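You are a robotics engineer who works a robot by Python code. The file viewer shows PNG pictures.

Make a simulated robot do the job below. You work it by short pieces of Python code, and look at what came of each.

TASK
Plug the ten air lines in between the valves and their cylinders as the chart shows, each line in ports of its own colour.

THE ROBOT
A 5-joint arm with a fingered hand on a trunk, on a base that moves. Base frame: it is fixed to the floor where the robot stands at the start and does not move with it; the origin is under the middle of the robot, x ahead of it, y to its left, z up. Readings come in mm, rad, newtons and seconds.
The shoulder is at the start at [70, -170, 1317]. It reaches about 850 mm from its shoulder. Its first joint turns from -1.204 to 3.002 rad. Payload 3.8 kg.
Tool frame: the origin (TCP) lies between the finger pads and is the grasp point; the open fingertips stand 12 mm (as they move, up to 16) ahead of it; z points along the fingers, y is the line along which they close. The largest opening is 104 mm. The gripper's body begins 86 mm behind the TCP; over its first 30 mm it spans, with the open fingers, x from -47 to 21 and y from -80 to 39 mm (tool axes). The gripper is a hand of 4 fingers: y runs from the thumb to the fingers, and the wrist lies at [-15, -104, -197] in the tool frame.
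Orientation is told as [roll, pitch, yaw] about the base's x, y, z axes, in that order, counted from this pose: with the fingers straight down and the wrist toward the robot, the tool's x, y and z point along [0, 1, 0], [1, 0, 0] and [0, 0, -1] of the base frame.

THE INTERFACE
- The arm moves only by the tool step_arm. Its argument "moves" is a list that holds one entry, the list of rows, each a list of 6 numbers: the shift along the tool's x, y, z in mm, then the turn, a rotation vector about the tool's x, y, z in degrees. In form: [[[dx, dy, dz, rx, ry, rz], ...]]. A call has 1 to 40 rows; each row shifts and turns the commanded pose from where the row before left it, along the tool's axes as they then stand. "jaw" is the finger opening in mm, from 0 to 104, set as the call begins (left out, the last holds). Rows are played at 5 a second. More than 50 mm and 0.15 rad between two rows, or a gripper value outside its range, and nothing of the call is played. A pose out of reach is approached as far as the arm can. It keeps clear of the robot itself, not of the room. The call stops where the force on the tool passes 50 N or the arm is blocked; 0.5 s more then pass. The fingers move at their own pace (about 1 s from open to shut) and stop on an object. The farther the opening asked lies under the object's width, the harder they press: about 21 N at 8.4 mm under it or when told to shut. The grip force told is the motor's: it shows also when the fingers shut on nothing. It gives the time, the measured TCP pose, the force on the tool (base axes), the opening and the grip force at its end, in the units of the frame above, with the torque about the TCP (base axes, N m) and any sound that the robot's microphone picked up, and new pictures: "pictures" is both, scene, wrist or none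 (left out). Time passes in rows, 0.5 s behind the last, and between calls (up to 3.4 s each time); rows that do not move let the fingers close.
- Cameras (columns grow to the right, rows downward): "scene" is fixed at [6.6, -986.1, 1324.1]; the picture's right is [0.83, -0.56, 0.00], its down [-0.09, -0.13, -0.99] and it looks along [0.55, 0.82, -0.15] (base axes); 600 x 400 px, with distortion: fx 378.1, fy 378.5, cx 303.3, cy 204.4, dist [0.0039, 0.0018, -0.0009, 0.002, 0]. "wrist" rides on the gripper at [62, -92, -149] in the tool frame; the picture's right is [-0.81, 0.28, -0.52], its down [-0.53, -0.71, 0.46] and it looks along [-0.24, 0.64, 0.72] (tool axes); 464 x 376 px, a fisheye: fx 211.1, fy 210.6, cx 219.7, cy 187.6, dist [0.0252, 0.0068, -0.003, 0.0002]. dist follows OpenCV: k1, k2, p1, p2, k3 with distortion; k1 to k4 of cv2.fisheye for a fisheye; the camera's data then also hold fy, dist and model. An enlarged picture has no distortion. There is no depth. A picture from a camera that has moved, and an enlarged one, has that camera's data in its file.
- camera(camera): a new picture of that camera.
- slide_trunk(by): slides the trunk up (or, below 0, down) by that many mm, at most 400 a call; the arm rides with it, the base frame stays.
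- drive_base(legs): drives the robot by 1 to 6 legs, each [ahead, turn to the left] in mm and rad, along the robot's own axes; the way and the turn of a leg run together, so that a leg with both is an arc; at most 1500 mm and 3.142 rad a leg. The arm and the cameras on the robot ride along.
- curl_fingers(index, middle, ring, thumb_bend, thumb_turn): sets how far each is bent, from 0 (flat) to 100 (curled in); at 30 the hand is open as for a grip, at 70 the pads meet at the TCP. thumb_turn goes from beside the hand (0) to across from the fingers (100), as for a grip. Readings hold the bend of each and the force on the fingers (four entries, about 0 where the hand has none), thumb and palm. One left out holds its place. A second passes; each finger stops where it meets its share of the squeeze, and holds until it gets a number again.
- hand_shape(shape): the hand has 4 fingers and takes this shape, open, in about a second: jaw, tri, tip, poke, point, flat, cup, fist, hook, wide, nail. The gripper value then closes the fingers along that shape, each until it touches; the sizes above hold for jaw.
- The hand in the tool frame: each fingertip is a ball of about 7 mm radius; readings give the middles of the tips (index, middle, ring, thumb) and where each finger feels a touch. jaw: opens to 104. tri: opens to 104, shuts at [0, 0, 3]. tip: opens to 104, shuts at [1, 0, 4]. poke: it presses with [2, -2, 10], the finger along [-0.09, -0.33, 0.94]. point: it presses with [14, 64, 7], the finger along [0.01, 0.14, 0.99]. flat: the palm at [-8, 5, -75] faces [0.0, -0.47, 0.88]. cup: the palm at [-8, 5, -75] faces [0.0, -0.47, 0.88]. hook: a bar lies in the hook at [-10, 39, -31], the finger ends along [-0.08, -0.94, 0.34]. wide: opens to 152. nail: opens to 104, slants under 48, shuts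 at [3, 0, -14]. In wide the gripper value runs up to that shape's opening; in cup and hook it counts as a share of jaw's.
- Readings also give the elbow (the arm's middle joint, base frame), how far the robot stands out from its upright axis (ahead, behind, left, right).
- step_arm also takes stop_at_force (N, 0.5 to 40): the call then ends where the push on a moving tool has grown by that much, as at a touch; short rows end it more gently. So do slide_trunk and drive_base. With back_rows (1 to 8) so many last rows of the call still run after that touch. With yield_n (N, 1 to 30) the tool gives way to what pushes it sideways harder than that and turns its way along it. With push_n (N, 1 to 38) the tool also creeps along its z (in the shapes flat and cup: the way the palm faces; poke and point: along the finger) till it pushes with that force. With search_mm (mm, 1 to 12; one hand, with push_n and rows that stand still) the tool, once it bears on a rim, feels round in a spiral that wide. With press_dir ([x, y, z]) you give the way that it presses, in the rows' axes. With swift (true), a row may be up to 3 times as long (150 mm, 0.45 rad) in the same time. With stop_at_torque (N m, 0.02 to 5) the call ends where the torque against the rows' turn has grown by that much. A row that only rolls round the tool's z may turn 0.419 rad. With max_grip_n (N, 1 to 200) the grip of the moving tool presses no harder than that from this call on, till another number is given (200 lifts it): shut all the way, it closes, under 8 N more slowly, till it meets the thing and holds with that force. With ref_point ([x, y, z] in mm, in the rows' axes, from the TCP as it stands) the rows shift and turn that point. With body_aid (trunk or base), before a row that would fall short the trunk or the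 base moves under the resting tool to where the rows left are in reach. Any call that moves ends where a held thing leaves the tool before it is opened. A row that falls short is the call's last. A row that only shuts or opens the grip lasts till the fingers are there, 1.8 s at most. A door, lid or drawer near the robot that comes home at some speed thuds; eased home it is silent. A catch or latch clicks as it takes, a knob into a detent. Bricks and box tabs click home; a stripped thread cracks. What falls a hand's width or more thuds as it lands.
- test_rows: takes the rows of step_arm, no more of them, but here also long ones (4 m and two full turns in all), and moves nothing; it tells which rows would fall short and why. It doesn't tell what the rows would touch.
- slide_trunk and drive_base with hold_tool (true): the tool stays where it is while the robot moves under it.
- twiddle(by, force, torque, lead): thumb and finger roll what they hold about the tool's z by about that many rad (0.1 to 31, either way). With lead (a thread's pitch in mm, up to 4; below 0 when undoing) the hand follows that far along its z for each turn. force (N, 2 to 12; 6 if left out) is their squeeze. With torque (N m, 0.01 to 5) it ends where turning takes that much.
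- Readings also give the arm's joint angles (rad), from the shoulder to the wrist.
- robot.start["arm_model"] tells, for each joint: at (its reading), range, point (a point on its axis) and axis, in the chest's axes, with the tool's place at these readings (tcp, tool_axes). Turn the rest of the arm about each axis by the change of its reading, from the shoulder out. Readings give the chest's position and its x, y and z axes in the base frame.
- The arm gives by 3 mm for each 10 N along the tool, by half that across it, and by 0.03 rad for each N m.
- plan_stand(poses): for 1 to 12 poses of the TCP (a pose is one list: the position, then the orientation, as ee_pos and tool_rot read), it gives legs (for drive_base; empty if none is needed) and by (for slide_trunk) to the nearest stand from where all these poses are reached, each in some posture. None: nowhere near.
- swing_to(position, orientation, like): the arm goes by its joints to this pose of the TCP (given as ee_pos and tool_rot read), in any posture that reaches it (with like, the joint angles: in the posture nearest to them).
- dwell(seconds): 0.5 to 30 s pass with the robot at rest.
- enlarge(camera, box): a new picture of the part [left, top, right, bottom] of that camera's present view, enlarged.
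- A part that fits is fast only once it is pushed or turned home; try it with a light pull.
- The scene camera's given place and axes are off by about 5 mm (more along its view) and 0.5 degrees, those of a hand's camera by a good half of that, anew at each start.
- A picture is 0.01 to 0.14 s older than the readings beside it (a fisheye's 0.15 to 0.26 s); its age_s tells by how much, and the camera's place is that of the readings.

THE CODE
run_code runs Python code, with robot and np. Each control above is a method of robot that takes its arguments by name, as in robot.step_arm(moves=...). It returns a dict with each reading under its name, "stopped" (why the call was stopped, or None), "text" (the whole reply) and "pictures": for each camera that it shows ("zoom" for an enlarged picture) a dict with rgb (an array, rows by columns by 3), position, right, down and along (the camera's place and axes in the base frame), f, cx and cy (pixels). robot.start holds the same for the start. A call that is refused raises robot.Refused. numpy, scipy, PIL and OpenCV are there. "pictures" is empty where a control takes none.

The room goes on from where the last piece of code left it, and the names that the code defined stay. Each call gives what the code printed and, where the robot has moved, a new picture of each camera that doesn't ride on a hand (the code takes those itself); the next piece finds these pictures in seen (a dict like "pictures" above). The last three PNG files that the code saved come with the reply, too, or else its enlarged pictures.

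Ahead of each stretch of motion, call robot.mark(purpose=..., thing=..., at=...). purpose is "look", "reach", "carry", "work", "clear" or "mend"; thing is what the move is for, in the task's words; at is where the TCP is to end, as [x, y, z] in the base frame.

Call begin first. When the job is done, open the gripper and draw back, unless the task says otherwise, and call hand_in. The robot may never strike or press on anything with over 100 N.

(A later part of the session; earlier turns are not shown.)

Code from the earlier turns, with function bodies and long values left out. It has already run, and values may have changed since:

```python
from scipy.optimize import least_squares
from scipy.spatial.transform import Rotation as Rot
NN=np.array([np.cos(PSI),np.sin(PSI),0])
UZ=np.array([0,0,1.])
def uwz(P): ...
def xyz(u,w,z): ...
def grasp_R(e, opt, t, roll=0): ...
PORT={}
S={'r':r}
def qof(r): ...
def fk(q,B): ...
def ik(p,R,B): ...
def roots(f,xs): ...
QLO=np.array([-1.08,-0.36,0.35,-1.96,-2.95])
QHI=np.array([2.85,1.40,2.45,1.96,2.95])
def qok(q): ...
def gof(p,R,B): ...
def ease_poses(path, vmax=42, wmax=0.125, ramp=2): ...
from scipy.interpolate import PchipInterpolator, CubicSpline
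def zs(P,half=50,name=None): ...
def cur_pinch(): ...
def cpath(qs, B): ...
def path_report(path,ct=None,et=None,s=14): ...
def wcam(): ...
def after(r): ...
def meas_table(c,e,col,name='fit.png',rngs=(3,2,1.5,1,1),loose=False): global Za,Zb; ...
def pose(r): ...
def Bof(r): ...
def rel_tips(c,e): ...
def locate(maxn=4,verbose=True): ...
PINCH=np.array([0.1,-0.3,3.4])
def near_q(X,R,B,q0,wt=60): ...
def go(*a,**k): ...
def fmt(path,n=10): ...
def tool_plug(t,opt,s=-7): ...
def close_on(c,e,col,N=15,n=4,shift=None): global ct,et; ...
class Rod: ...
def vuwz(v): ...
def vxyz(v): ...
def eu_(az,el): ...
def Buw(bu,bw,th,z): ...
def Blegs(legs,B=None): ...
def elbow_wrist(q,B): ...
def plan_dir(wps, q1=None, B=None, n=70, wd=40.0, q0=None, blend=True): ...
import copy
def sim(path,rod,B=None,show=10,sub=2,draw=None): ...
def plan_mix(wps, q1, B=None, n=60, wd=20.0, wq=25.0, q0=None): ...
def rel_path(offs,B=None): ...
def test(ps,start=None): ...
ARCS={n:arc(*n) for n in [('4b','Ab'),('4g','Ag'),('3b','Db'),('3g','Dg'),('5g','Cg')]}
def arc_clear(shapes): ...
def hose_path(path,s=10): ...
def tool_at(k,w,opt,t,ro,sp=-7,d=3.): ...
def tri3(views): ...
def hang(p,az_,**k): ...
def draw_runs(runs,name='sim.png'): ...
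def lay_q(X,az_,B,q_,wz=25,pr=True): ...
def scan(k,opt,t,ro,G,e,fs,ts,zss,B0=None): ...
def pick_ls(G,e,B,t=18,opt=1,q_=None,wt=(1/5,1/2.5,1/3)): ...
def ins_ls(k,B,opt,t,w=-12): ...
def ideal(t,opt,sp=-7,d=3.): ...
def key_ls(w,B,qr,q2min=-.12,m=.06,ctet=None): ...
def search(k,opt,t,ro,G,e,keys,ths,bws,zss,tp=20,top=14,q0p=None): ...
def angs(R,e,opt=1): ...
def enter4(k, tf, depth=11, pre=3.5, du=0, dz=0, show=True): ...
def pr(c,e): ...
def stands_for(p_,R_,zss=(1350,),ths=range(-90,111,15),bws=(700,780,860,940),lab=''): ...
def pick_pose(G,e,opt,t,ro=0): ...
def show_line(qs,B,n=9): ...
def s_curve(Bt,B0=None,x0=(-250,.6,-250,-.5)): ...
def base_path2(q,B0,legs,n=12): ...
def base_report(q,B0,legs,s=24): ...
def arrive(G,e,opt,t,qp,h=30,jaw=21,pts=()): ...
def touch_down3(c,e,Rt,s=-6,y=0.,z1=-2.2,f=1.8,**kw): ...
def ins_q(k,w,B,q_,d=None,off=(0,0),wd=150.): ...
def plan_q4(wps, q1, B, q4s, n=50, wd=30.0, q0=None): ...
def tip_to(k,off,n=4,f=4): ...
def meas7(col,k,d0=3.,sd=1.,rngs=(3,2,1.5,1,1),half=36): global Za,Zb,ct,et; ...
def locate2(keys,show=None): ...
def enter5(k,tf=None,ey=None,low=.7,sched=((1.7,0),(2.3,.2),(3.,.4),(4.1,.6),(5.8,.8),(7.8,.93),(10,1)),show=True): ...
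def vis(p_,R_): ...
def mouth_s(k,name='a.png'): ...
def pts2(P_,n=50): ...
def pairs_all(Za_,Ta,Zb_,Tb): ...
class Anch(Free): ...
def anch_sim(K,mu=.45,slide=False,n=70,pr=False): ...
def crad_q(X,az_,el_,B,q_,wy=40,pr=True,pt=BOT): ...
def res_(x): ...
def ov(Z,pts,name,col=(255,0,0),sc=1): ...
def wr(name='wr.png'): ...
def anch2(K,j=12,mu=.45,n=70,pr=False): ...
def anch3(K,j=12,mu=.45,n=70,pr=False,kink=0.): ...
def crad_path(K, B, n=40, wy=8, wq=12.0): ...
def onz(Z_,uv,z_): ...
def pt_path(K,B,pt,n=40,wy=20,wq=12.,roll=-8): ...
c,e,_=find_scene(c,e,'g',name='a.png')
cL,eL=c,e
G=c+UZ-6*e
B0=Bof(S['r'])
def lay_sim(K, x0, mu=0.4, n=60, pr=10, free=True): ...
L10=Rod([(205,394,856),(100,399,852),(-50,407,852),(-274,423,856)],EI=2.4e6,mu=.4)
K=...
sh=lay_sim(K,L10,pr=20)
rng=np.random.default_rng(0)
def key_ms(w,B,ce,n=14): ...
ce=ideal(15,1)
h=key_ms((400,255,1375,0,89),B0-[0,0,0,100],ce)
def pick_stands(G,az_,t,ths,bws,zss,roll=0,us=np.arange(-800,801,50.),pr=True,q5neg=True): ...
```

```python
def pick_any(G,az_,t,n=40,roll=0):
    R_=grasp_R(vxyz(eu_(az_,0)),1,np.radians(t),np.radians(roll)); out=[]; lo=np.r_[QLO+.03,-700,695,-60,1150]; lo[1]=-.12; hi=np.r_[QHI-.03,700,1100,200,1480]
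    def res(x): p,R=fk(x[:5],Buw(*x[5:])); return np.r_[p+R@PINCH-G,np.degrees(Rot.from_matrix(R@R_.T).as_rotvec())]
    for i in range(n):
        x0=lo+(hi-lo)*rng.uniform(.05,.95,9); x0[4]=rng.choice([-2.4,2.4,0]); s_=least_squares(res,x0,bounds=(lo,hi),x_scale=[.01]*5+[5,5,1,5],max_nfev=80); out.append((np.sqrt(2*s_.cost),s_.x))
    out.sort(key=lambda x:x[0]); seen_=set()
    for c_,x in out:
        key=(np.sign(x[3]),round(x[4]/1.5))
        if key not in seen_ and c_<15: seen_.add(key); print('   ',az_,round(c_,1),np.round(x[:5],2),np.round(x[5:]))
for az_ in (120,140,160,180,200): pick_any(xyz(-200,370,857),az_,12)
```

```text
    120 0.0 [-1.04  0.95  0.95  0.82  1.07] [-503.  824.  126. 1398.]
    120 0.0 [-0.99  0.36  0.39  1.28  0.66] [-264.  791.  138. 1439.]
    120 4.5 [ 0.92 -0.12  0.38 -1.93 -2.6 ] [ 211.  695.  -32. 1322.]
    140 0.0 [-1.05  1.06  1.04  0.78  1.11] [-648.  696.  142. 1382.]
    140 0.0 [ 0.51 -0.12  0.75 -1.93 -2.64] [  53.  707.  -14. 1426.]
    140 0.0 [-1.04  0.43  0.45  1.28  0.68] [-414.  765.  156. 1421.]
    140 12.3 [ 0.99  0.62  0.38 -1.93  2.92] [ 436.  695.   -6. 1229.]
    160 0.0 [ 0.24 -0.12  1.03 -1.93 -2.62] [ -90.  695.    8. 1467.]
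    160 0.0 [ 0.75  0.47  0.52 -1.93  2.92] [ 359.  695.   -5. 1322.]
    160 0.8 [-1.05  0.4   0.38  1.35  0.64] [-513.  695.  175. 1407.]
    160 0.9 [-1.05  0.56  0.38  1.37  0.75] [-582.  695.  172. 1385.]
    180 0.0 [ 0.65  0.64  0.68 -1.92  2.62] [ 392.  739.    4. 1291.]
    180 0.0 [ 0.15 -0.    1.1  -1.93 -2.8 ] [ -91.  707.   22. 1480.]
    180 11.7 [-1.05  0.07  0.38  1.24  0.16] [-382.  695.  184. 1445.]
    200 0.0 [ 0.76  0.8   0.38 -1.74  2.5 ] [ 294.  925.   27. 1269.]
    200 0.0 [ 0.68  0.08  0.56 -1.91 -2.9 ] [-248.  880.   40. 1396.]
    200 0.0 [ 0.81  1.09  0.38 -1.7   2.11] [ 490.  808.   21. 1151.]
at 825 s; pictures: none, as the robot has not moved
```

```python
print([ (k,v) for k,v in S['r'].items() if 'stand' in k or 'out' in k or 'extent' in k])
def pick_br(G,az_,t,br,roll=0,wmin=700,x0=None):
    R_=grasp_R(vxyz(eu_(az_,0)),1,np.radians(t),np.radians(roll)); lo=np.r_[QLO+.03,-700,wmin,-60,1150]; lo[1]=-.12; hi=np.r_[QHI-.03,700,1100,200,1480]; u0=uwz(G)[0]
    def ang(R): b=R[:,0]; tt=np.degrees(np.arctan2(b[2],-R[2,2])); d_=vuwz(R@tool_plug(tt,1)[1]); return np.array([(np.degrees(np.arctan2(d_[1],d_[0]))-az_+180)%360-180,tt-t,np.degrees(np.arcsin(R[2,1]))-roll])
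    def res(x): p,R=fk(x[:5],Buw(*x[5:])); return np.r_[p+R@PINCH-G,ang(R)*[.4,.4,1],[max(0,350-np.hypot(x[5]-a_,x[6]-385)) for a_ in (428,500,-434,-500)]]
    x0=x0 if x0 is not None else (np.r_[.7,.5,.6,-1.9,2.8,u0+560,720,0,1310] if br>0 else np.r_[.25,-.1,1,-1.9,-2.6,u0+110,710,8,1460])
    s_=least_squares(res,np.clip(x0,lo+.001,hi-.001),bounds=(lo,hi),x_scale=[.01]*5+[5,5,1,5],max_nfev=150); return s_.x,ang(fk(s_.x[:5],Buw(*s_.x[5:]))[1])
for br in (1,-1):
    for w_ in (300,340,380):
        print(br,w_,' | '.join(f'{az_}: {np.round(pick_br(xyz(-180,w_,857),az_,12,br)[1]).astype(int).tolist()}' for az_ in (120,135,150,165,180)))
for k in ('1g','Bg'):
    u_=PORT[k][0]; K=[(205,394,856,0,0),(210,385,900,-5,3),(205,300,960,-40,8),((205+u_)/2,170,960,-75,3),(u_,90,920,-88,0),(u_,13,906,-90,0)]
    print(k); sh=lay_sim(K,L10,pr=6); print(np.round(sh[-1][::3]).astype(int).tolist())
print(ins_ls('Bg',B0,1,18),ins_ls('Bg',B0-[0,0,0,100],1,18))
```

```text
[("joints allow a turn about the tool's z of", [0.175, 0.0]), ('stands out', [608.0, 272.0, 309.0, 627.0])]
1 300 120: [42, 1, -5] | 135: [28, 1, -3] | 150: [14, 0, -2] | 165: [0, 0, 0] | 180: [0, 0, 0]
1 340 120: [38, 1, -4] | 135: [24, 1, -3] | 150: [11, 0, -1] | 165: [0, 0, 0] | 180: [0, 0, 0]
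1 380 120: [35, 1, -4] | 135: [21, 1, -2] | 150: [7, 0, -1] | 165: [0, 0, 0] | 180: [0, 0, 0]
-1 300 120: [12, 6, -3] | 135: [3, 2, -1] | 150: [0, 0, 0] | 165: [0, 0, 0] | 180: [0, 0, 0]
-1 340 120: [8, 5, -2] | 135: [0, 0, 0] | 150: [0, 0, 0] | 165: [0, 0, 0] | 180: [0, 0, 0]
-1 380 120: [4, 3, -1] | 135: [0, 0, 0] | 150: [0, 0, 0] | 165: [0, 0, 0] | 180: [0, 0, 0]
1g
   [205, 394, 856, 0, 0] M up,side [-4.  2.] far ([-275, 423, 856], 175)
   [209, 365, 928, -14, 5] M up,side [-15.  -4.] far ([-257, 422, 856], 175)
   [203, 290, 960, -43, 8] M up,side [-18. -12.] far ([-229, 420, 856], 173)
   [173, 214, 960, -65, 5] M up,side [-21. -15.] far ([-219, 419, 856], 167)
   [130, 146, 953, -80, 2] M up,side [-22. -14.] far ([-212, 418, 856], 160)
   [92, 85, 919, -88, 0] M up,side [ 65. -17.] far ([-206, 416, 856], 146)
   [92, 13, 906, -90, 0] M up,side [ 26. -14.] far ([-161, 384, 856], 139)
[[92, 13, 906], [89, 72, 912], [74, 122, 928], [49, 169, 929], [19, 212, 914], [-14, 249, 894], [-50, 285, 875], [-89, 321, 863], [-129, 357, 857], [-171, 393, 856]]
Bg
   [205, 394, 856, 0, 0] M up,side [-4.  2.] far ([-275, 423, 856], 175)
   [209, 368, 924, -13, 5] M up,side [-15.  -3.] far ([-258, 422, 856], 175)
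   [205, 298, 960, -41, 8] M up,side [-18. -11.] far ([-232, 420, 856], 173)
   [198, 222, 960, -63, 5] M up,side [-21. -16.] far ([-200, 417, 856], 167)
   [189, 148, 954, -79, 2] M up,side [-22. -19.] far ([-165, 409, 856], 159)
   [180, 81, 918, -88, 0] M up,side [117. -16.] far ([-126, 392, 856], 149)
   [180, 13, 906, -90, 0] M up,side [ 32. -15.] far ([-88, 367, 856], 143)
[[180, 13, 906], [176, 72, 913], [161, 120, 932], [134, 167, 934], [102, 208, 918], [67, 243, 897], [29, 277, 878], [-11, 309, 864], [-54, 342, 857], [-98, 375, 856]]
[] [(29, [0.68, 0.29, 0.85, -1.35, 2.06])]
at 825 s; pictures: none, as the robot has not moved
```

```python
def pick_ang(R,az_):
    b=R[:,0]; tt=np.degrees(np.arctan2(b[2],-R[2,2])); d_=vuwz(R@tool_plug(tt,1)[1]); return np.array([(np.degrees(np.arctan2(d_[1],d_[0]))-az_+180)%360-180,tt,np.degrees(np.arcsin(np.clip(R[2,1],-1,1)))])
def ins_ang(R):
    n=R.T@NN; up=R.T@UZ; return np.array([np.degrees(np.arcsin(n[1])),np.degrees(np.arctan2(n[2],n[0])),-np.degrees(np.arcsin(np.clip(up[1],-1,1)))])
print(ins_ang(tool_at('1g',-12,1,23,-10)[1]))
def joint_stance(G,az_,k,tr=(10,22),ir=(-15,0),it=(23,30),n=24,same_z=False,seeds=None,top=6,fixB=None):
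    lo5=QLO+.03; lo5[1]=-.12; hi5=QHI-.03; lo=np.r_[lo5,lo5,-700,700,-60,1150,1150]; hi=np.r_[hi5,hi5,700,1100,200,1480,1480]; P=xyz(PORT[k][0],-12,PORT[k][1]); out=[]
    band=lambda v,r: v-np.clip(v,*r)
    def res(x):
        B1_=Buw(x[10],x[11],x[12],x[13]); B2_=Buw(x[10],x[11],x[12],x[14]); p,R=fk(x[:5],B1_); a=pick_ang(R,az_); p2,R2=fk(x[5:10],B2_); b=ins_ang(R2)
        return np.r_[p+R@PINCH-G,a[0]*.4,band(a[1],tr)*.5,a[2],p2+R2@PINCH+NN*37-P,b[0],band(b[1],it),band(b[2],ir),[max(0,350-np.hypot(x[10]-a_,x[11]-385)) for a_ in (428,500,-434,-500)],(x[13]-x[14])*(.2 if same_z else .003)]
    for i in range(n):
        q_=seeds[i%len(seeds)] if seeds else [rng.uniform(-.8,.4),rng.uniform(0,.9),rng.uniform(1,2.3),rng.uniform(-1.7,-.4),rng.uniform(.3,1.9)]
        x0=np.r_[q_,.3,.7,.9,-1.5,2.4,rng.uniform(-200,400),rng.uniform(720,900),rng.uniform(10,100),rng.uniform(1200,1470),rng.uniform(1250,1470)]
        s_=least_squares(res,np.clip(x0,lo+.001,hi-.001),bounds=(lo,hi),x_scale=[.01]*10+[5,5,1,5,5],max_nfev=120); out.append((np.sqrt(2*s_.cost),s_.x))
    out.sort(key=lambda x:x[0])
    for c_,x in out[:top]: print(round(c_,1),np.round(x[10:]),'pick',np.round(x[:5],2),np.round(pick_ang(fk(x[:5],Buw(*x[10:14]))[1],az_)),'ins',np.round(x[5:10],2),np.round(ins_ang(fk(x[5:10],Buw(*x[10:13],x[14]))[1])))
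    return out
o_=joint_stance(G,-1,'1g')
```

```text
[ -0.  23. -10.]
0.0 [ 104.  863.   71. 1277. 1277.] pick [-0.71  0.95  2.32 -1.39  1.92] [ 0. 10. -0.] ins [ 0.45  0.92  0.75 -1.45  2.33] [ 0. 29.  0.]
0.0 [  56.  851.   73. 1260. 1260.] pick [-0.54  0.8   2.35 -1.56  1.75] [ 0. 10. -0.] ins [ 0.48  0.92  0.81 -1.58  2.33] [ 0. 27.  0.]
0.0 [ -40.  846.   84. 1266. 1266.] pick [-0.47  0.78  2.26 -1.58  1.89] [ 0. 14. -0.] ins [ 0.51  0.96  0.64 -1.53  2.43] [-0. 29.  0.]
0.0 [  64.  864.   75. 1286. 1286.] pick [-0.66  0.89  2.27 -1.42  1.92] [ 0. 10. -0.] ins [ 0.47  0.93  0.65 -1.41  2.38] [ 0. 30.  0.]
0.0 [ -55.  845.   88. 1292. 1292.] pick [-0.49  0.79  2.17 -1.55  1.94] [-0. 12. -0.] ins [ 0.52  0.97  0.45 -1.4   2.48] [ 0. 30.  0.]
0.0 [ 101.  863.   71. 1275. 1275.] pick [-0.72  0.97  2.32 -1.38  1.95] [ 0. 11. -0.] ins [ 0.48  0.92  0.73 -1.46  2.3 ] [ 0. 28.  0.]
at 825 s; pictures: none, as the robot has not moved
```

```python
sd=[[-.71,.95,2.32,-1.39,1.92],[-.5,.8,2.3,-1.56,1.8]]
o_=joint_stance(G,-1,'1g',tr=(16,22),ir=(-12,-2),it=(22,25),n=10,seeds=sd,top=4)
o2=joint_stance(G,-1,'1g',tr=(13,22),ir=(-12,0),it=(22,26),n=10,seeds=sd,top=4)
for Bx in [Buw(104,863,71,1277),Buw(56,851,73,1260)]:
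    print([(t_,ins_ls('1g',Bx,1,t_)) for t_ in (10,15,20,25)])
```

```text
0.0 [  43.  849.   76. 1251. 1251.] pick [-0.67  0.95  2.38 -1.46  2.03] [ 0. 16. -0.] ins [ 0.5   0.95  0.77 -1.61  2.29] [ 0. 25. -2.]
0.0 [  22.  848.   77. 1253. 1253.] pick [-0.61  0.9   2.36 -1.5   1.99] [ 0. 16. -0.] ins [ 0.51  0.95  0.74 -1.61  2.31] [-0. 25. -2.]
0.0 [ -15.  842.   83. 1259. 1259.] pick [-0.58  0.87  2.33 -1.54  2.02] [-0. 16. -0.] ins [ 0.51  0.97  0.65 -1.6   2.35] [-0. 25. -4.]
0.0 [  35.  847.   76. 1248. 1248.] pick [-0.63  0.91  2.39 -1.49  1.99] [-0. 16. -0.] ins [ 0.5   0.95  0.78 -1.63  2.3 ] [-0. 25. -2.]
0.0 [  56.  858.   74. 1264. 1264.] pick [-0.66  0.93  2.34 -1.43  1.97] [-0. 14.  0.] ins [ 0.52  0.93  0.71 -1.53  2.3 ] [ 0. 26.  0.]
0.0 [ 120.  852.   67. 1251. 1251.] pick [-0.75  1.02  2.41 -1.39  1.97] [-0. 13.  0.] ins [ 0.5   0.91  0.86 -1.58  2.22] [ 0. 25.  0.]
0.0 [  92.  852.   69. 1255. 1255.] pick [-0.67  0.92  2.39 -1.44  1.89] [ 0. 13.  0.] ins [ 0.49  0.91  0.85 -1.58  2.27] [-0. 26. -0.]
0.0 [ 106.  859.   69. 1259. 1259.] pick [-0.75  1.02  2.38 -1.37  2.01] [ 0. 13. -0.] ins [ 0.5   0.92  0.79 -1.53  2.25] [ 0. 26.  0.]
[(10, []), (15, []), (20, [(1, [0.64, 0.93, 0.54, -1.44, 2.15])]), (25, [(0, [0.52, 0.93, 0.68, -1.46, 2.25])])]
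[(10, []), (15, [(3, [0.73, 0.92, 0.52, -1.55, 2.09])]), (20, [(1, [0.61, 0.92, 0.67, -1.58, 2.19])]), (25, [(0, [0.52, 0.92, 0.78, -1.59, 2.28])])]
at 825 s; pictures: none, as the robot has not moved
```

```python
B2=Buw(30,848,77,1253)
qp,an,co=pick_ls(G,e,B2,16,1,q_=np.array([-.65,.93,2.37,-1.48,2.0])); print(qp,an,[(t_,ins_ls('1g',B2,1,t_)) for t_ in (10,15,20,25)])
qh=near_q(G+45*UZ,fk(qp,B2)[1],B2,qp); print(qh,[np.round(uwz(j)) for j in elbow_wrist(qp,B2)])
qT=qp.copy(); B0=Bof(S['r']); print('tuck at',np.round(uwz(fk(qT,B0)[0])))
R=pose(S['r'])[1]; print(np.round(vuwz(R[:,2]),2))
qs=rel_path([(-1,3,2),(-3,10,22),(-4,30,48)]); 
path=cpath(qs+[qT],B0); fmt(path); path_report(path[8:],s=17)
ARCS[('2g','Sg')]=PchipInterpolator(np.arange(9),np.array([(46,13,906),(48,70,903),(40,135,895),(10,185,900),(-25,195,930),(-50,165,960),(-58,130,1010),(-55,80,1043),(-52,13,1047)],float))(np.linspace(0,8,28))
hose_path(path[14:],17); ps=ease_poses(path,vmax=34,wmax=.12,ramp=3); print(len(ps),test(ps))
legs=s_curve(B2,x0=(-100,1.,-100,-.3)); print(legs); base_report(qT,B0,legs)
```

```text
[-0.64  0.93  2.37 -1.48  2.01] [ 0.01 15.99 -0.04] [(10, []), (15, [(1, [0.72, 0.96, 0.5, -1.58, 2.11])]), (20, [(-1, [0.6, 0.95, 0.65, -1.61, 2.21])]), (25, [(-3, [0.5, 0.95, 0.76, -1.62, 2.3])])]
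[-0.37  0.78  2.45 -1.96  1.72] [array([  63.,  731., 1253.]), array([  40.,  665., 1253.]), array([-142.,  442., 1072.]), array([ 133.,  500., 1029.]), array([145., 466., 986.])]
tuck at [  25.  312. 1067.]
[ 0.18 -0.27 -0.94]
    [[-51, 18, 1048], [-54, 32, 1076], [-55, 48, 1099], [-51, 54, 1115], [-45, 68, 1126], [-36, 90, 1130], [-25, 119, 1128], [-13, 156, 1121], [1, 201, 1109], [13, 255, 1094], [25, 313, 1081]]
min clr wall 16 table 206 plugs 9
   hand-hose {}
15 every row is in reach
fingertips at the last pose, as now bent (base frame): [[559.0, -81.0, 1083.0], [535.0, -92.0, 1122.0], [523.0, -106.0, 1124.0], [541.0, -68.0, 1084.0]]
[(-105.66474607387131, 0.8963228002513701), (-105.66474607387131, -0.13836951965404376)]
   base [[213, 759, 34], [193, 787, 51], [165, 808, 68], [132, 820, 85], [97, 828, 82], [64, 837, 80], [30, 848, 77]] min w 759.0 leg dist 431.0
    [[25, 313, 1081], [144, 306, 1081], [259, 334, 1081], [362, 394, 1081], [308, 392, 1081], [253, 392, 1081], [199, 395, 1081], [199, 395, 1081]]
min clr wall 260 table 227 plugs 99
   hand-hose {}
at 825 s; pictures: scene
```

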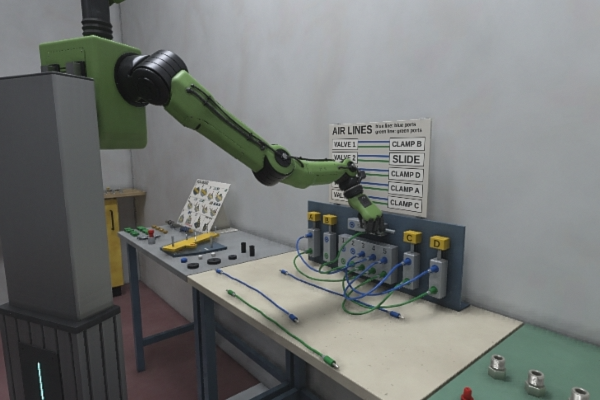

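```python
out=[]
for zz in (1260,1280,1300):
  for bw in (825,835,845):
    for th in (72,77,82,87):
      for bu in range(-80,121,25):
        B_=Buw(bu,bw,th,zz); qp,an,co=pick_ls(G,e,B_,15,1,q_=np.array([-.65,.93,2.3,-1.48,2.0]))
        if co>2.5 or qp[2]>2.36: continue
        a=ins_ls('1g',B_,1,24); b=ins_ls('1g',B_,1,15,w=5)
        if a and b and a[0][0]<=0 and a[0][1][2]>.55: out.append((co+(qp[2]-2.2)*5,zz,bw,th,bu,np.round(qp,2),np.round(an),a,b))
out.sort(key=lambda x:x[0])
for o in out[:12]: print(round(o[0],1),*o[1:])
```

```text
0.5 1280 825 87 -55 [-0.5   0.77  2.25 -1.55  1.95] [ 1. 15. -2.] [(-4, [0.52, 0.96, 0.56, -1.59, 2.39])] [(96, [-0.52, 1.15, 0.54, 0.95, -1.92])]
0.5 1260 825 87 -55 [-0.5   0.8   2.3  -1.63  1.97] [ 0. 15. -1.] [(-6, [0.5, 0.98, 0.63, -1.66, 2.37])] [(-7, [0.6, 0.98, 0.54, -1.72, 2.24])]
0.6 1280 845 82 20 [-0.72  0.95  2.3  -1.42  2.13] [ 0. 15. -1.] [(-6, [0.48, 0.97, 0.59, -1.54, 2.33])] [(-6, [0.58, 0.97, 0.49, -1.6, 2.19])]
0.6 1260 835 82 -30 [-0.48  0.77  2.31 -1.58  1.87] [ 1. 15. -1.] [(-2, [0.54, 0.95, 0.68, -1.64, 2.34])] [(-3, [0.63, 0.94, 0.59, -1.7, 2.21]), (87, [-0.7, 1.32, 0.76, 0.79, -1.83])]
0.6 1280 825 87 -30 [-0.61  0.84  2.29 -1.52  2.06] [ 1. 15. -2.] [(-9, [0.45, 0.98, 0.59, -1.61, 2.38])] [(-9, [0.55, 0.97, 0.5, -1.67, 2.25])]
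0.6 1260 845 82 -5 [-0.6   0.89  2.33 -1.53  2.02] [-0. 15.  0.] [(-4, [0.53, 0.98, 0.63, -1.59, 2.32]), (90, [-0.6, 1.26, 0.65, 0.77, -1.79])] [(-4, [0.62, 0.97, 0.54, -1.66, 2.18])]
0.7 1260 835 87 -30 [-0.63  0.92  2.33 -1.57  2.13] [-0. 15.  1.] [(-8, [0.48, 1.01, 0.59, -1.62, 2.35])] [(-8, [0.59, 1.0, 0.49, -1.68, 2.21])]
0.7 1280 835 82 -5 [-0.59  0.82  2.29 -1.48  1.96] [ 1. 15. -2.] [(-5, [0.48, 0.95, 0.64, -1.59, 2.35]), (85, [-0.68, 1.27, 0.75, 0.66, -1.79])] [(-5, [0.58, 0.94, 0.55, -1.65, 2.22])]
0.7 1260 845 77 20 [-0.57  0.83  2.34 -1.5   1.9 ] [ 0. 15. -1.] [(-1, [0.53, 0.94, 0.73, -1.61, 2.3])] [(-2, [0.62, 0.93, 0.65, -1.69, 2.17])]
0.8 1260 835 82 -5 [-0.59  0.86  2.35 -1.55  2.  ] [ 0. 15. -1.] [(-6, [0.47, 0.97, 0.71, -1.66, 2.33])] [(-7, [0.56, 0.96, 0.62, -1.73, 2.2]), (90, [-0.64, 1.26, 0.64, 0.92, -1.88])]
0.8 1260 845 82 20 [-0.75  1.02  2.36 -1.48  2.2 ] [ 0. 15.  0.] [(-8, [0.46, 1.0, 0.65, -1.61, 2.31])] [(-8, [0.55, 0.99, 0.57, -1.68, 2.18])]
0.8 1280 845 77 45 [-0.69  0.9   2.31 -1.39  2.  ] [ 0. 14. -2.] [(-4, [0.48, 0.94, 0.69, -1.56, 2.31])] [(-5, [0.57, 0.93, 0.61, -1.64, 2.18])]
at 825 s; pictures: none, as the robot has not moved
```

```python
B2=Buw(0,844,82,1272)
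qp,an,co=pick_ls(G,e,B2,16,1,q_=np.array([-.6,.9,2.3,-1.5,2.0])); print(qp,an,[(t_,ins_ls('1g',B2,1,t_)) for t_ in (15,20,25)])
qh=near_q(G+26*UZ+vxyz((0,-3,0)),fk(qp,B2)[1],B2,qp); print(qh,pick_ang(fk(qh,B2)[1],-1)); qT=qh
qs=rel_path([(0,-1,0),(-1,3,3),(-3,10,22),(-2,42,44)])
path=cpath([qs[0]]+qs[2:]+[qT],B0); fmt(path); path_report(path[10:],s=17); hose_path(path[14:],17); ps=ease_poses(path,vmax=34,wmax=.12,ramp=3); print(len(ps),test(ps))
legs=s_curve(B2,x0=(-100,1.,-100,-.3)); print(legs); base_report(qT,B0,legs)
```

```text
[-0.64  0.9   2.3  -1.46  2.06] [ 0.26 15.78 -0.94] [(15, []), (20, []), (25, [(-4, [0.49, 0.97, 0.63, -1.56, 2.35]), (85, [-0.7, 1.29, 0.73, 0.67, -1.76])])]
[-0.67  0.99  2.37 -1.52  2.14] [ 0.23 16.67  1.46]
    [[-51, 18, 1048], [-54, 32, 1075], [-53, 58, 1091], [-51, 70, 1101], [-48, 87, 1108], [-42, 110, 1113], [-34, 139, 1114], [-24, 174, 1112], [-14, 214, 1106], [-3, 261, 1098], [7, 309, 1088]]
min clr wall 18 table 211 plugs 13
   hand-hose {}
14 every row is in reach
fingertips at the last pose, as now bent (base frame): [[564.0, -99.0, 1090.0], [538.0, -107.0, 1128.0], [524.0, -120.0, 1130.0], [547.0, -84.0, 1090.0]]
[(-120.04672153975783, 0.9960331344944099), (-120.04672153975783, -0.15081339129736707)]
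   base [[213, 759, 34], [190, 791, 53], [157, 813, 72], [118, 823, 91], [78, 828, 88], [39, 835, 85], [0, 844, 82]] min w 759.0 leg dist 431.0
    [[7, 309, 1088], [141, 299, 1088], [271, 332, 1088], [383, 406, 1088], [322, 398, 1088], [261, 393, 1088], [199, 392, 1088], [199, 392, 1088]]
min clr wall 256 table 235 plugs 99
   hand-hose {}
at 825 s; pictures: scene
```

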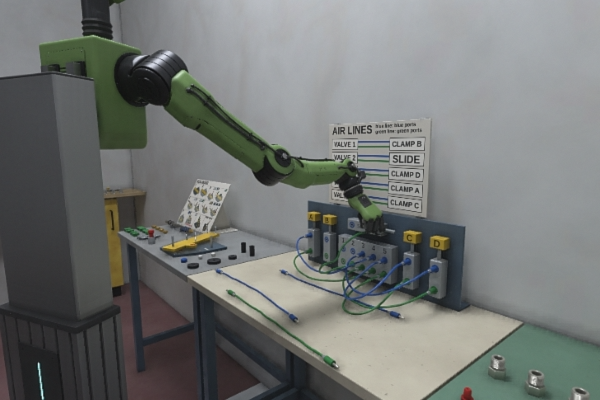

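```python
B2=Buw(-5,838,82,1272)
qp,an,co=pick_ls(G,e,B2,16,1,q_=qp); qT=qh=near_q(G+26*UZ+vxyz((0,-3,0)),fk(qp,B2)[1],B2,qp); print(qp,an,qh,[(t_,ins_ls('1g',B2,1,t_)) for t_ in (15,20,25)])
path=cpath([qs[0]]+qs[2:]+[qT],B0); ps=[pose(S['r'])]+ease_poses(path,vmax=34,wmax=.12,ramp=3)
robot.mark(purpose='clear',thing='green plug in the SLIDE',at=[float(x) for x in ps[-1][0]])
r=go(ps,jaw=21); assert r['stopped'] is None; locate(); wr(); Z=zs(xyz(30,120,960),70,'b.png')
```

```text
[-0.61  0.86  2.31 -1.48  2.01] [ 0.54 15.7  -1.5 ] [-0.63  0.94  2.38 -1.54  2.08] [(15, [(0, [0.71, 0.97, 0.39, -1.53, 2.17])]), (20, []), (25, [(-5, [0.47, 0.96, 0.67, -1.6, 2.36]), (95, [-0.52, 1.19, 0.61, 0.81, -1.83])])]
t 829.6 stop: None uwz [  14.26  312.98 1073.69] F(u,w,z) [ 0.02 -0.71  0.1 ] w 20.9 gf 0.1 q [-0.64  0.94  2.38 -1.54  2.09] zs 1479.4 {}
   err(u,w,z) [-1.27  4.82 -0.81] deg [ 0.    0.33 -0.04] 15 rows
   locate ['Sb', '2b', '1b', 'Bb'] corr(u,w,z) [-1.5  -0.97  1.71] res 0.13 read- [ 0.5  2.5 -1.2] fk- [0.8 2.  0.3]
at 830 s; pictures: scene, wr.png, b.png
```

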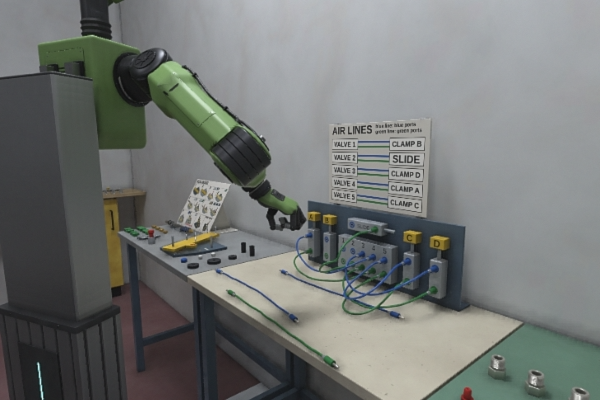

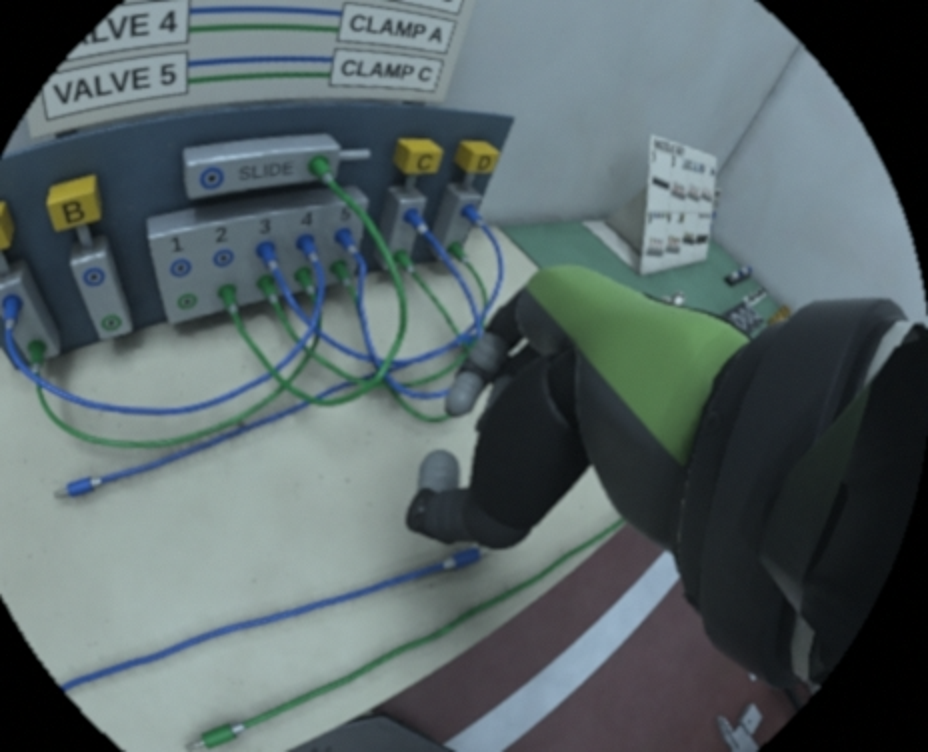

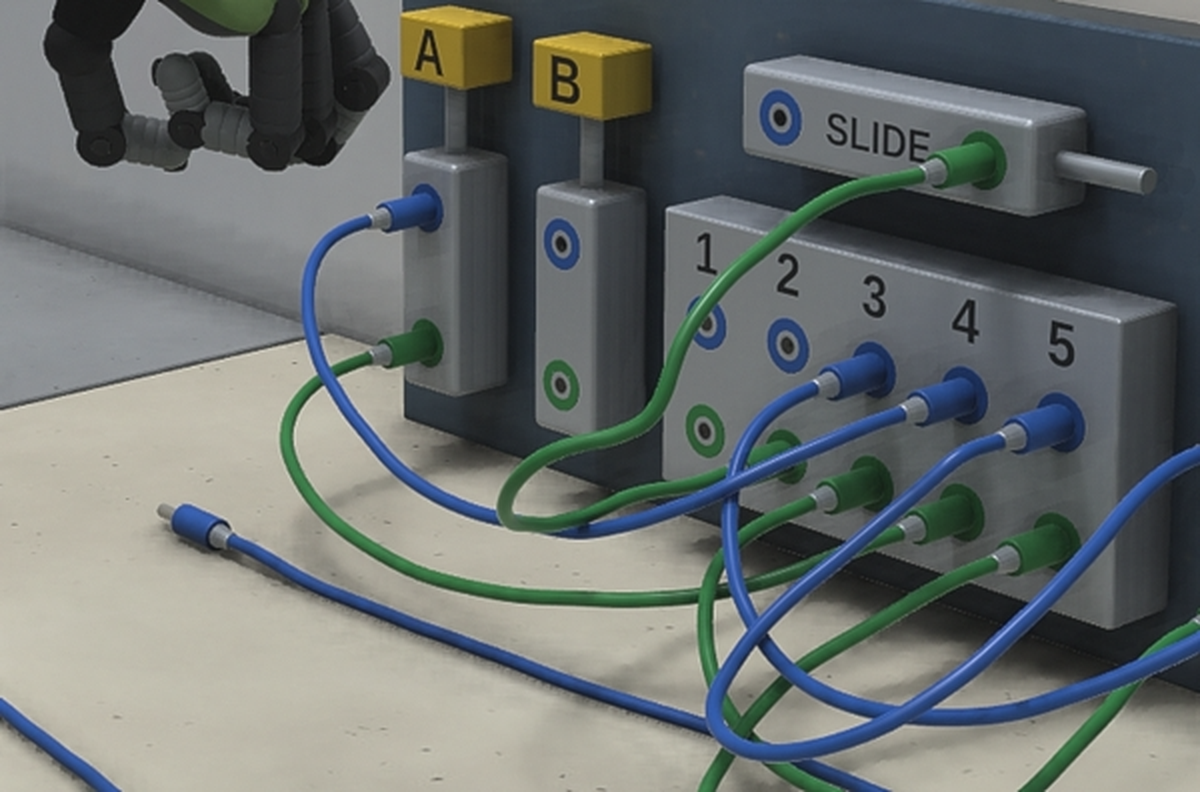

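```python
def trace(Wc,pw,Zs_,psn,n=200):
    pw=np.array(pw,float); psn=np.array(psn,float); A=PchipInterpolator(np.arange(len(pw)),pw)(np.linspace(0,len(pw)-1,40)); Bq=PchipInterpolator(np.arange(len(psn)),psn)(np.linspace(0,len(psn)-1,n))
    D=np.array([[tri3([(Wc,a),(Zs_,b)])[1] for b in Bq] for a in A]); C=D.copy(); C[0]+=np.arange(n)*.05; idx=np.zeros(D.shape,int)
    for i in range(1,len(A)):
        for j in range(n):
            lo=max(0,j-16); cst=C[i-1,lo:j+1]+.01*(np.arange(lo,j+1)-j+5)**2; k=cst.argmin(); C[i,j]+=cst[k]; idx[i,j]=lo+k
    j=int((C[-1]+(n-1-np.arange(n))*.05).argmin()); out=[]
    for i in range(len(A)-1,-1,-1): out.append(uwz(tri3([(Wc,A[i]),(Zs_,Bq[j])])[0])); j=idx[i,j]
    return np.array(out[::-1])
sb=Z['rgb'].shape[1]/1200
H=trace(wcam(),np.array([(232,310),(250,350),(285,385),(325,402),(360,390),(385,370),(402,320),(397,270),(370,220),(335,180)])/2,Z,np.array([(745,468),(680,488),(620,505),(570,525),(525,525),(503,500),(530,462),(590,440),(640,420),(665,375),(700,310),(760,250),(830,200),(920,175)])*sb,n=150)
print(np.round(H[::3]).astype(int).tolist()); ARCS[('2g','Sg')]=np.vstack([[(46,13,906.4)],H,[(-52,13,1047.5)]])
robot.mark(purpose='reach',thing='left plug of the last green air line',at=[float(x) for x in G])
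legs=s_curve(B2,x0=(-100,1.,-100,-.3)); r=after(robot.drive_base(legs=[list(l) for l in legs])); print(r['stopped']); locate(); B=Bof(S['r']); print(np.round(uwz(np.r_[B[:2],0])[:2]),np.degrees(B[2]),B[3])
```

```text
[[47, 30, 906], [46, 74, 906], [39, 114, 908], [26, 153, 917], [12, 184, 931], [-4, 201, 949], [-20, 206, 963], [-35, 204, 972], [-54, 189, 982], [-62, 174, 1008], [-63, 155, 1028], [-63, 123, 1042], [-59, 85, 1049], [-54, 38, 1049]]
t 834.1 stop: None uwz [ 209.22  391.04 1072.87] F(u,w,z) [ 0.3  -0.03  0.3 ] w 20.9 gf 0.0 q [-0.64  0.94  2.38 -1.54  2.09] zs 1479.8 {}
   B [39.489, -156.759, 1.445, 1477.222]
None
   locate ['Bb', 'Bg', 'Sb'] corr(u,w,z) [-3.77  1.03  1.68] res 0.09 read- [2.  2.9 0.6] fk- [1.9 4.4 1. ]
[ -4. 835.] 82.81315293026783 1478.8176597536376
at 834 s; pictures: scene, 2405_zoom.png, 2406_zoom.png, 2407_zoom.png
```

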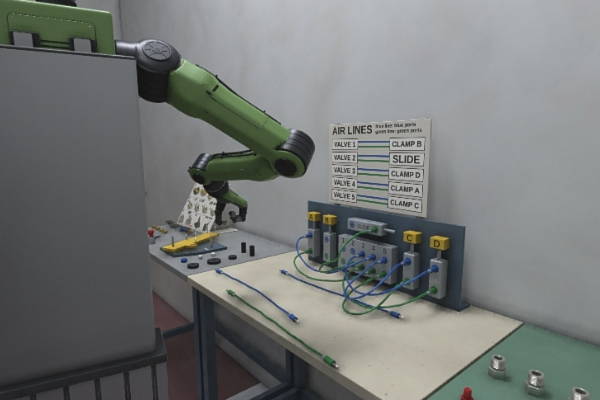

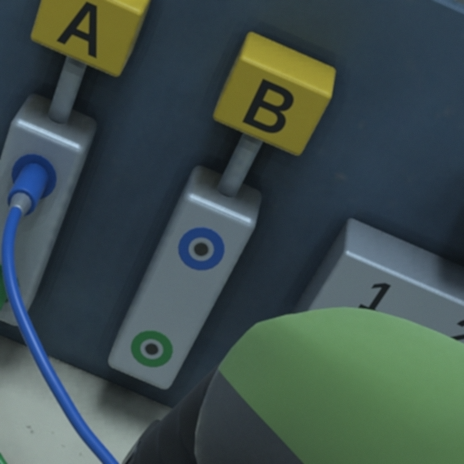

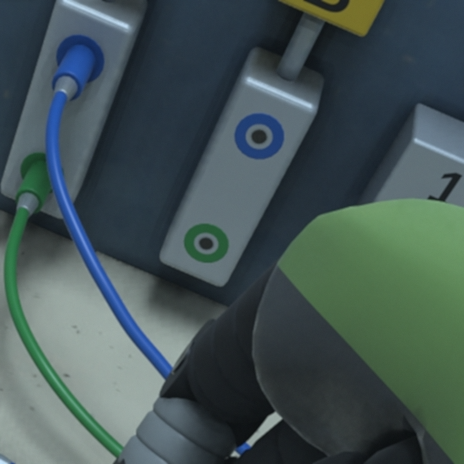

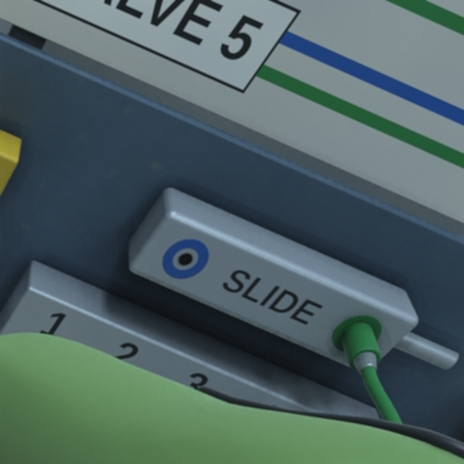

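```python
print(np.round(uwz(cur_pinch())))
r=after(robot.slide_trunk(by=-204.)); print(r['stopped']); locate(); B=Bof(S['r'])
c,e=meas_table(cL,eL,'g',rngs=(8,6,5,4,3,2,1.5,1,1)); print(rel_tips(c,e).round(1), pick_ang(pose(S['r'])[1],np.degrees(np.arctan2(*vuwz(e)[1::-1]))))
qp,an,co=pick_ls(c+UZ-6*e,e,B,16,1,q_=qof(S['r'])); print(qp,an,[(t_,ins_ls('1g',B,1,t_)) for t_ in (15,20,25)])
```

```text
[ 204.  393. 1088.]
t 836.9 stop: None uwz [208.8  391.86 869.91] F(u,w,z) [ 0.71  0.02 -0.1 ] w 20.9 gf 0.1 q [-0.64  0.94  2.37 -1.54  2.09] zs 1277.8 {}
   B [38.816, -157.36, 1.445, 1275.962]
None
   locate ['Bb', '1g', '1b', '2b'] corr(u,w,z) [-2.17 -0.77  1.39] res 0.09 read- [0.3 0.7 1. ] fk- [-0.3  0.9  0.4]
  fit c [453.48  93.71 856.28] uwz [204.26 394.93 856.28] e(u,w,z) [1.0, -0.011, -0.011] n [55, 44] med 0.05 sd [0.14 0.09 0.13 0.3  0.29]
[[  0.7 -21.5  29.2]
 [  0.6  14.   30.5]] [ 0.74 16.25  0.49]
[-0.65  0.87  2.31 -1.46  2.05] [ 0.59 15.51 -2.13] [(15, []), (20, [(-5, [0.54, 0.96, 0.55, -1.59, 2.28]), (76, [-0.86, 1.38, 0.79, 0.65, -1.74])]), (25, [(-7, [0.44, 0.96, 0.67, -1.61, 2.37]), (98, [-0.46, 1.14, 0.52, 0.9, -1.86])])]
at 837 s; pictures: scene, fit.png
```

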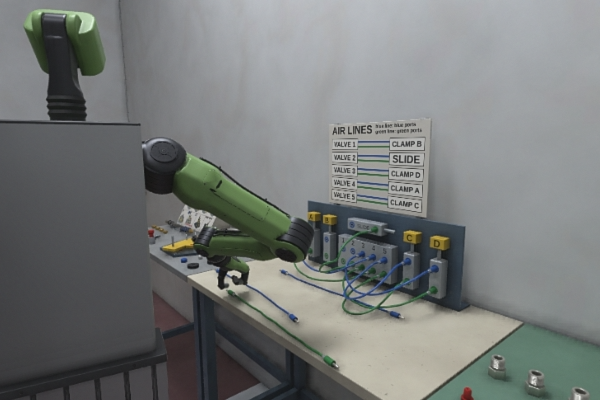

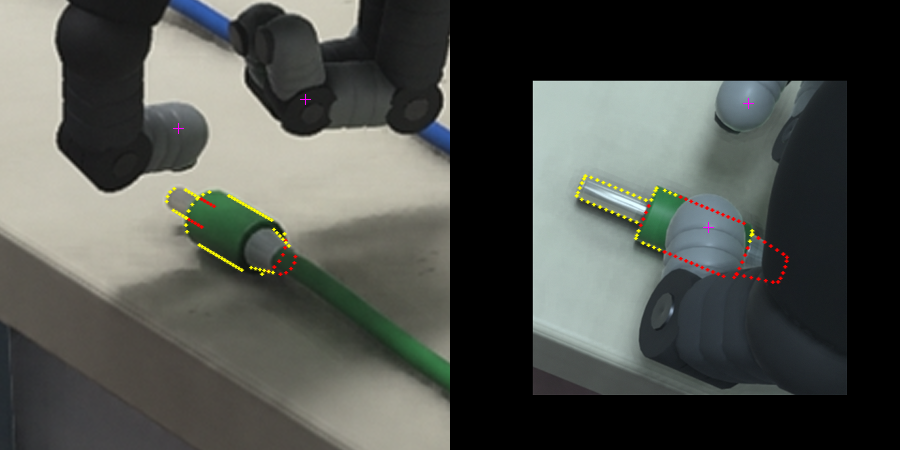

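```python
T=touch_down3(c,e,fk(qp,B)[1],s=-6); c,e=meas_table(c,e,'g',rngs=(4,3,2,1.5,1,1)); print(rel_tips(c,e).round(1),pick_ang(pose(S['r'])[1],-.6))
```

```text
t 839.6 stop: stopped in row 11: the force on the tool changed by as much as was asked; the commanded pose now lies on the row's line, as far along as the tool got uwz [200.53 396.2  840.86] F(u,w,z) [0.47 0.65 0.9 ] w 20.5 gf 0.0 q [-0.65  0.88  2.31 -1.46  2.05] zs 1277.9 {}
   err(u,w,z) [1.09 0.54 0.71] deg [ 0.06 -0.19 -0.04] 12 rows
   tips [1.5, 18.1, -13.4] [3.2, -17.7, -15.3] ff [1.3, 0.0, 0.1, 0.0, 0.0, 0.0] bend [72.0, 93.0, 95.0, 50.0, 100.0] touch [[-3.0, 21.0, -7.6], None, None, None] T [-0.02, -0.03, -0.02]
   locate ['Bb', '1g', '1b', '2b'] corr(u,w,z) [-1.81 -0.81  1.99] res 0.06 read- [0.8 0.8 0.7] fk- [0.2 1.3 1. ]
   tips [[-7.6, -18.2, -0.9], [-6.8, 17.5, 2.8]]
  fit c [453.63  93.6  856.24] uwz [204.13 394.79 856.24] e(u,w,z) [1.0, 0.008, -0.002] n [33, 71] med 0.05 sd [0.13 0.07 0.16 0.26 0.31]
[[ -7.8 -17.9  -0.8]
 [ -6.3  17.7   2.9]] [ 0.43 15.53 -2.28]
at 840 s; pictures: scene, fit.png
```

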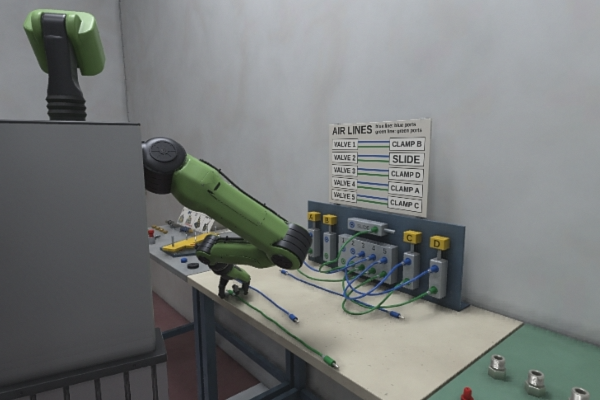

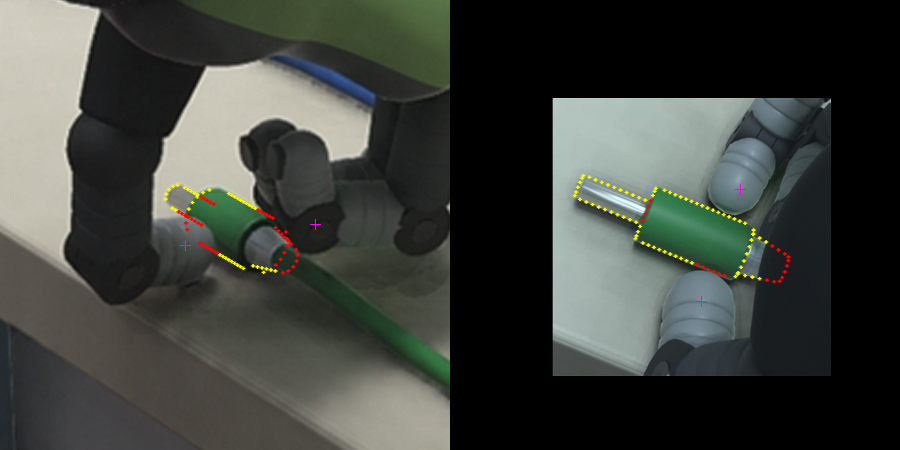

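```python
c,e=close_on(c,e,'g',N=16,shift=e*1.)
B=Bof(S['r']); q1=ins_q('1g',12,B,np.array([.5,.96,.67,-1.65,2.25]))
L10=Rod([tuple(uwz(c)),(100,399,852),(-50,407,852),(-274,423,856)],EI=2.4e6,mu=.4)
path=plan_mix([(208,372,890,-8,3),(205,300,950,-40,8),(165,185,975,-72,3),(108,105,945,-88,0)],q1,B,n=60)
ro=sim(path,L10,B,show=10); hose_path(path); arc_clear(sim.shapes[10:]); print(np.abs(np.diff(plan_dir.Q,axis=0)).max(0)); print(np.round(ro.x[::3]).astype(int).tolist())
ps=ease_poses(path,vmax=24,wmax=.09,ramp=3); print(len(ps),test(ps))
```

```text
t 841.6 stop: None uwz [200.18 397.07 842.52] F(u,w,z) [-0.13 -1.19  0.2 ] w 9.3 gf 7.0 q [-0.64  0.87  2.31 -1.46  2.04] zs 1277.9 {}
   err(u,w,z) [ 0.51  1.68 -0.32] deg [-0.2   0.    0.05] 4 rows
   tips [2.2, 11.5, -14.4] [3.2, -12.7, -15.9] ff [6.6, 0.0, 0.1, 0.0, 6.0, 0.1] bend [74.0, 100.0, 100.0, 50.0, 100.0] touch [[3.0, 6.9, -12.4], None, None, [3.2, -7.3, -14.7]] T [0.02, 0.0, 0.01]
   locate ['Bb', '1g', '1b', '2b'] corr(u,w,z) [-0.38 -1.    0.23] res 0.06 read- [0.7 1.3 0.7] fk- [0.2 1.  1. ]
  fit c [451.95  94.67 856.39] uwz [205.38 396.35 856.39] e(u,w,z) [1.0, 0.02, -0.003] n [30, 59] med 0.09 sd [0.17 0.08 0.19 0.3  0.34]
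   s,y,d [-6.9  0.   1.6] et [ 0.96 -0.02  0.27] [[-7.5, -12.1, 0.3], [-6.3, 12.0, 3.0]]
   ins [ 0.53  0.95  0.6  -1.71  2.26] off 0.0 y [-0.99  0.02  0.14] z [-0.14 -0.27 -0.95]
   [205, 396, 856] az,el 1 0 M(y,z) [-3, 5] far ([-275, 423, 856], 175) q [-0.64, 0.87, 2.31, -1.46, 2.04] elbow z 1083
   [208, 371, 891] az,el -4 0 M(y,z) [-3, 13] far ([-266, 423, 856], 175) q [-0.6, 0.94, 2.35, -1.63, 2.12] elbow z 1095
   [208, 342, 921] az,el -12 0 M(y,z) [-2, 17] far ([-257, 422, 856], 173) q [-0.51, 0.98, 2.36, -1.81, 2.19] elbow z 1096
   [206, 310, 945] az,el -22 2 M(y,z) [0, 19] far ([-245, 421, 856], 170) q [-0.41, 0.98, 2.31, -1.96, 2.24] elbow z 1092
   [201, 274, 958] az,el -25 4 M(y,z) [-3, 19] far ([-236, 420, 856], 165) q [-0.41, 1.06, 2.24, -1.96, 2.3] elbow z 1113
   [188, 233, 969] az,el -29 4 M(y,z) [-7, 19] far ([-230, 419, 856], 159) q [-0.42, 1.14, 2.14, -1.96, 2.33] elbow z 1134
   [170, 192, 974] az,el -34 3 M(y,z) [-9, 20] far ([-226, 417, 856], 153) q [-0.41, 1.17, 2.01, -1.96, 2.33] elbow z 1143
   [146, 155, 968] az,el -42 3 M(y,z) [-11, 18] far ([-225, 417, 856], 151) q [-0.35, 1.15, 1.85, -1.96, 2.31] elbow z 1136
   [117, 119, 952] az,el -54 2 M(y,z) [-10, 17] far ([-226, 418, 856], 151) q [-0.21, 1.08, 1.61, -1.96, 2.28] elbow z 1114
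   [100, 80, 931] az,el -95 -6 M(y,z) [10, 17] far ([-188, 400, 856], 153) q [0.55, 0.94, 0.68, -1.96, 2.22] elbow z 1123
   [92, 43, 906] az,el -89 0 M(y,z) [17, -39] far ([-179, 395, 856], 143) q [0.53, 0.95, 0.6, -1.71, 2.26] elbow z 1120
   max M [22. 39.] hose-arm 130
[[236, 397, 856], [239, 363, 896], [237, 323, 931], [233, 280, 954], [220, 232, 968], [198, 182, 975], [169, 134, 970], [130, 87, 950], [94, 35, 920]]
min clr wall -5 table 1 plugs 11 tip w min 12 z min 856
   hand-hose {'4bAb': (-5, 7, 148, 48), '2gSg': (12, 1, 54, 58)}
   arcs 4bAb:4@43 4gAg:48@49 3bDb:102@47 3gDg:92@49 5gCg:110@49 5bCb:114@49 2gSg:37@49
[1.02 0.09 1.2  0.06 0.47]
[[92, 43, 906], [89, 101, 915], [74, 150, 932], [47, 196, 925], [15, 236, 907], [-21, 271, 887], [-60, 305, 871], [-102, 338, 860], [-145, 370, 856], [-190, 403, 856]]
39 would fall short: row 19, 23, 24, 25, 26, 27, 28, 29, 32, 33, 34, 35, 36 (row 19: the arm can't take that pose from this posture; short by 1.0 mm and 0.087 rad; another posture of the arm reaches the last pose; with body_aid the robot looks for a place from wh
at 842 s; pictures: scene, fit.png
```

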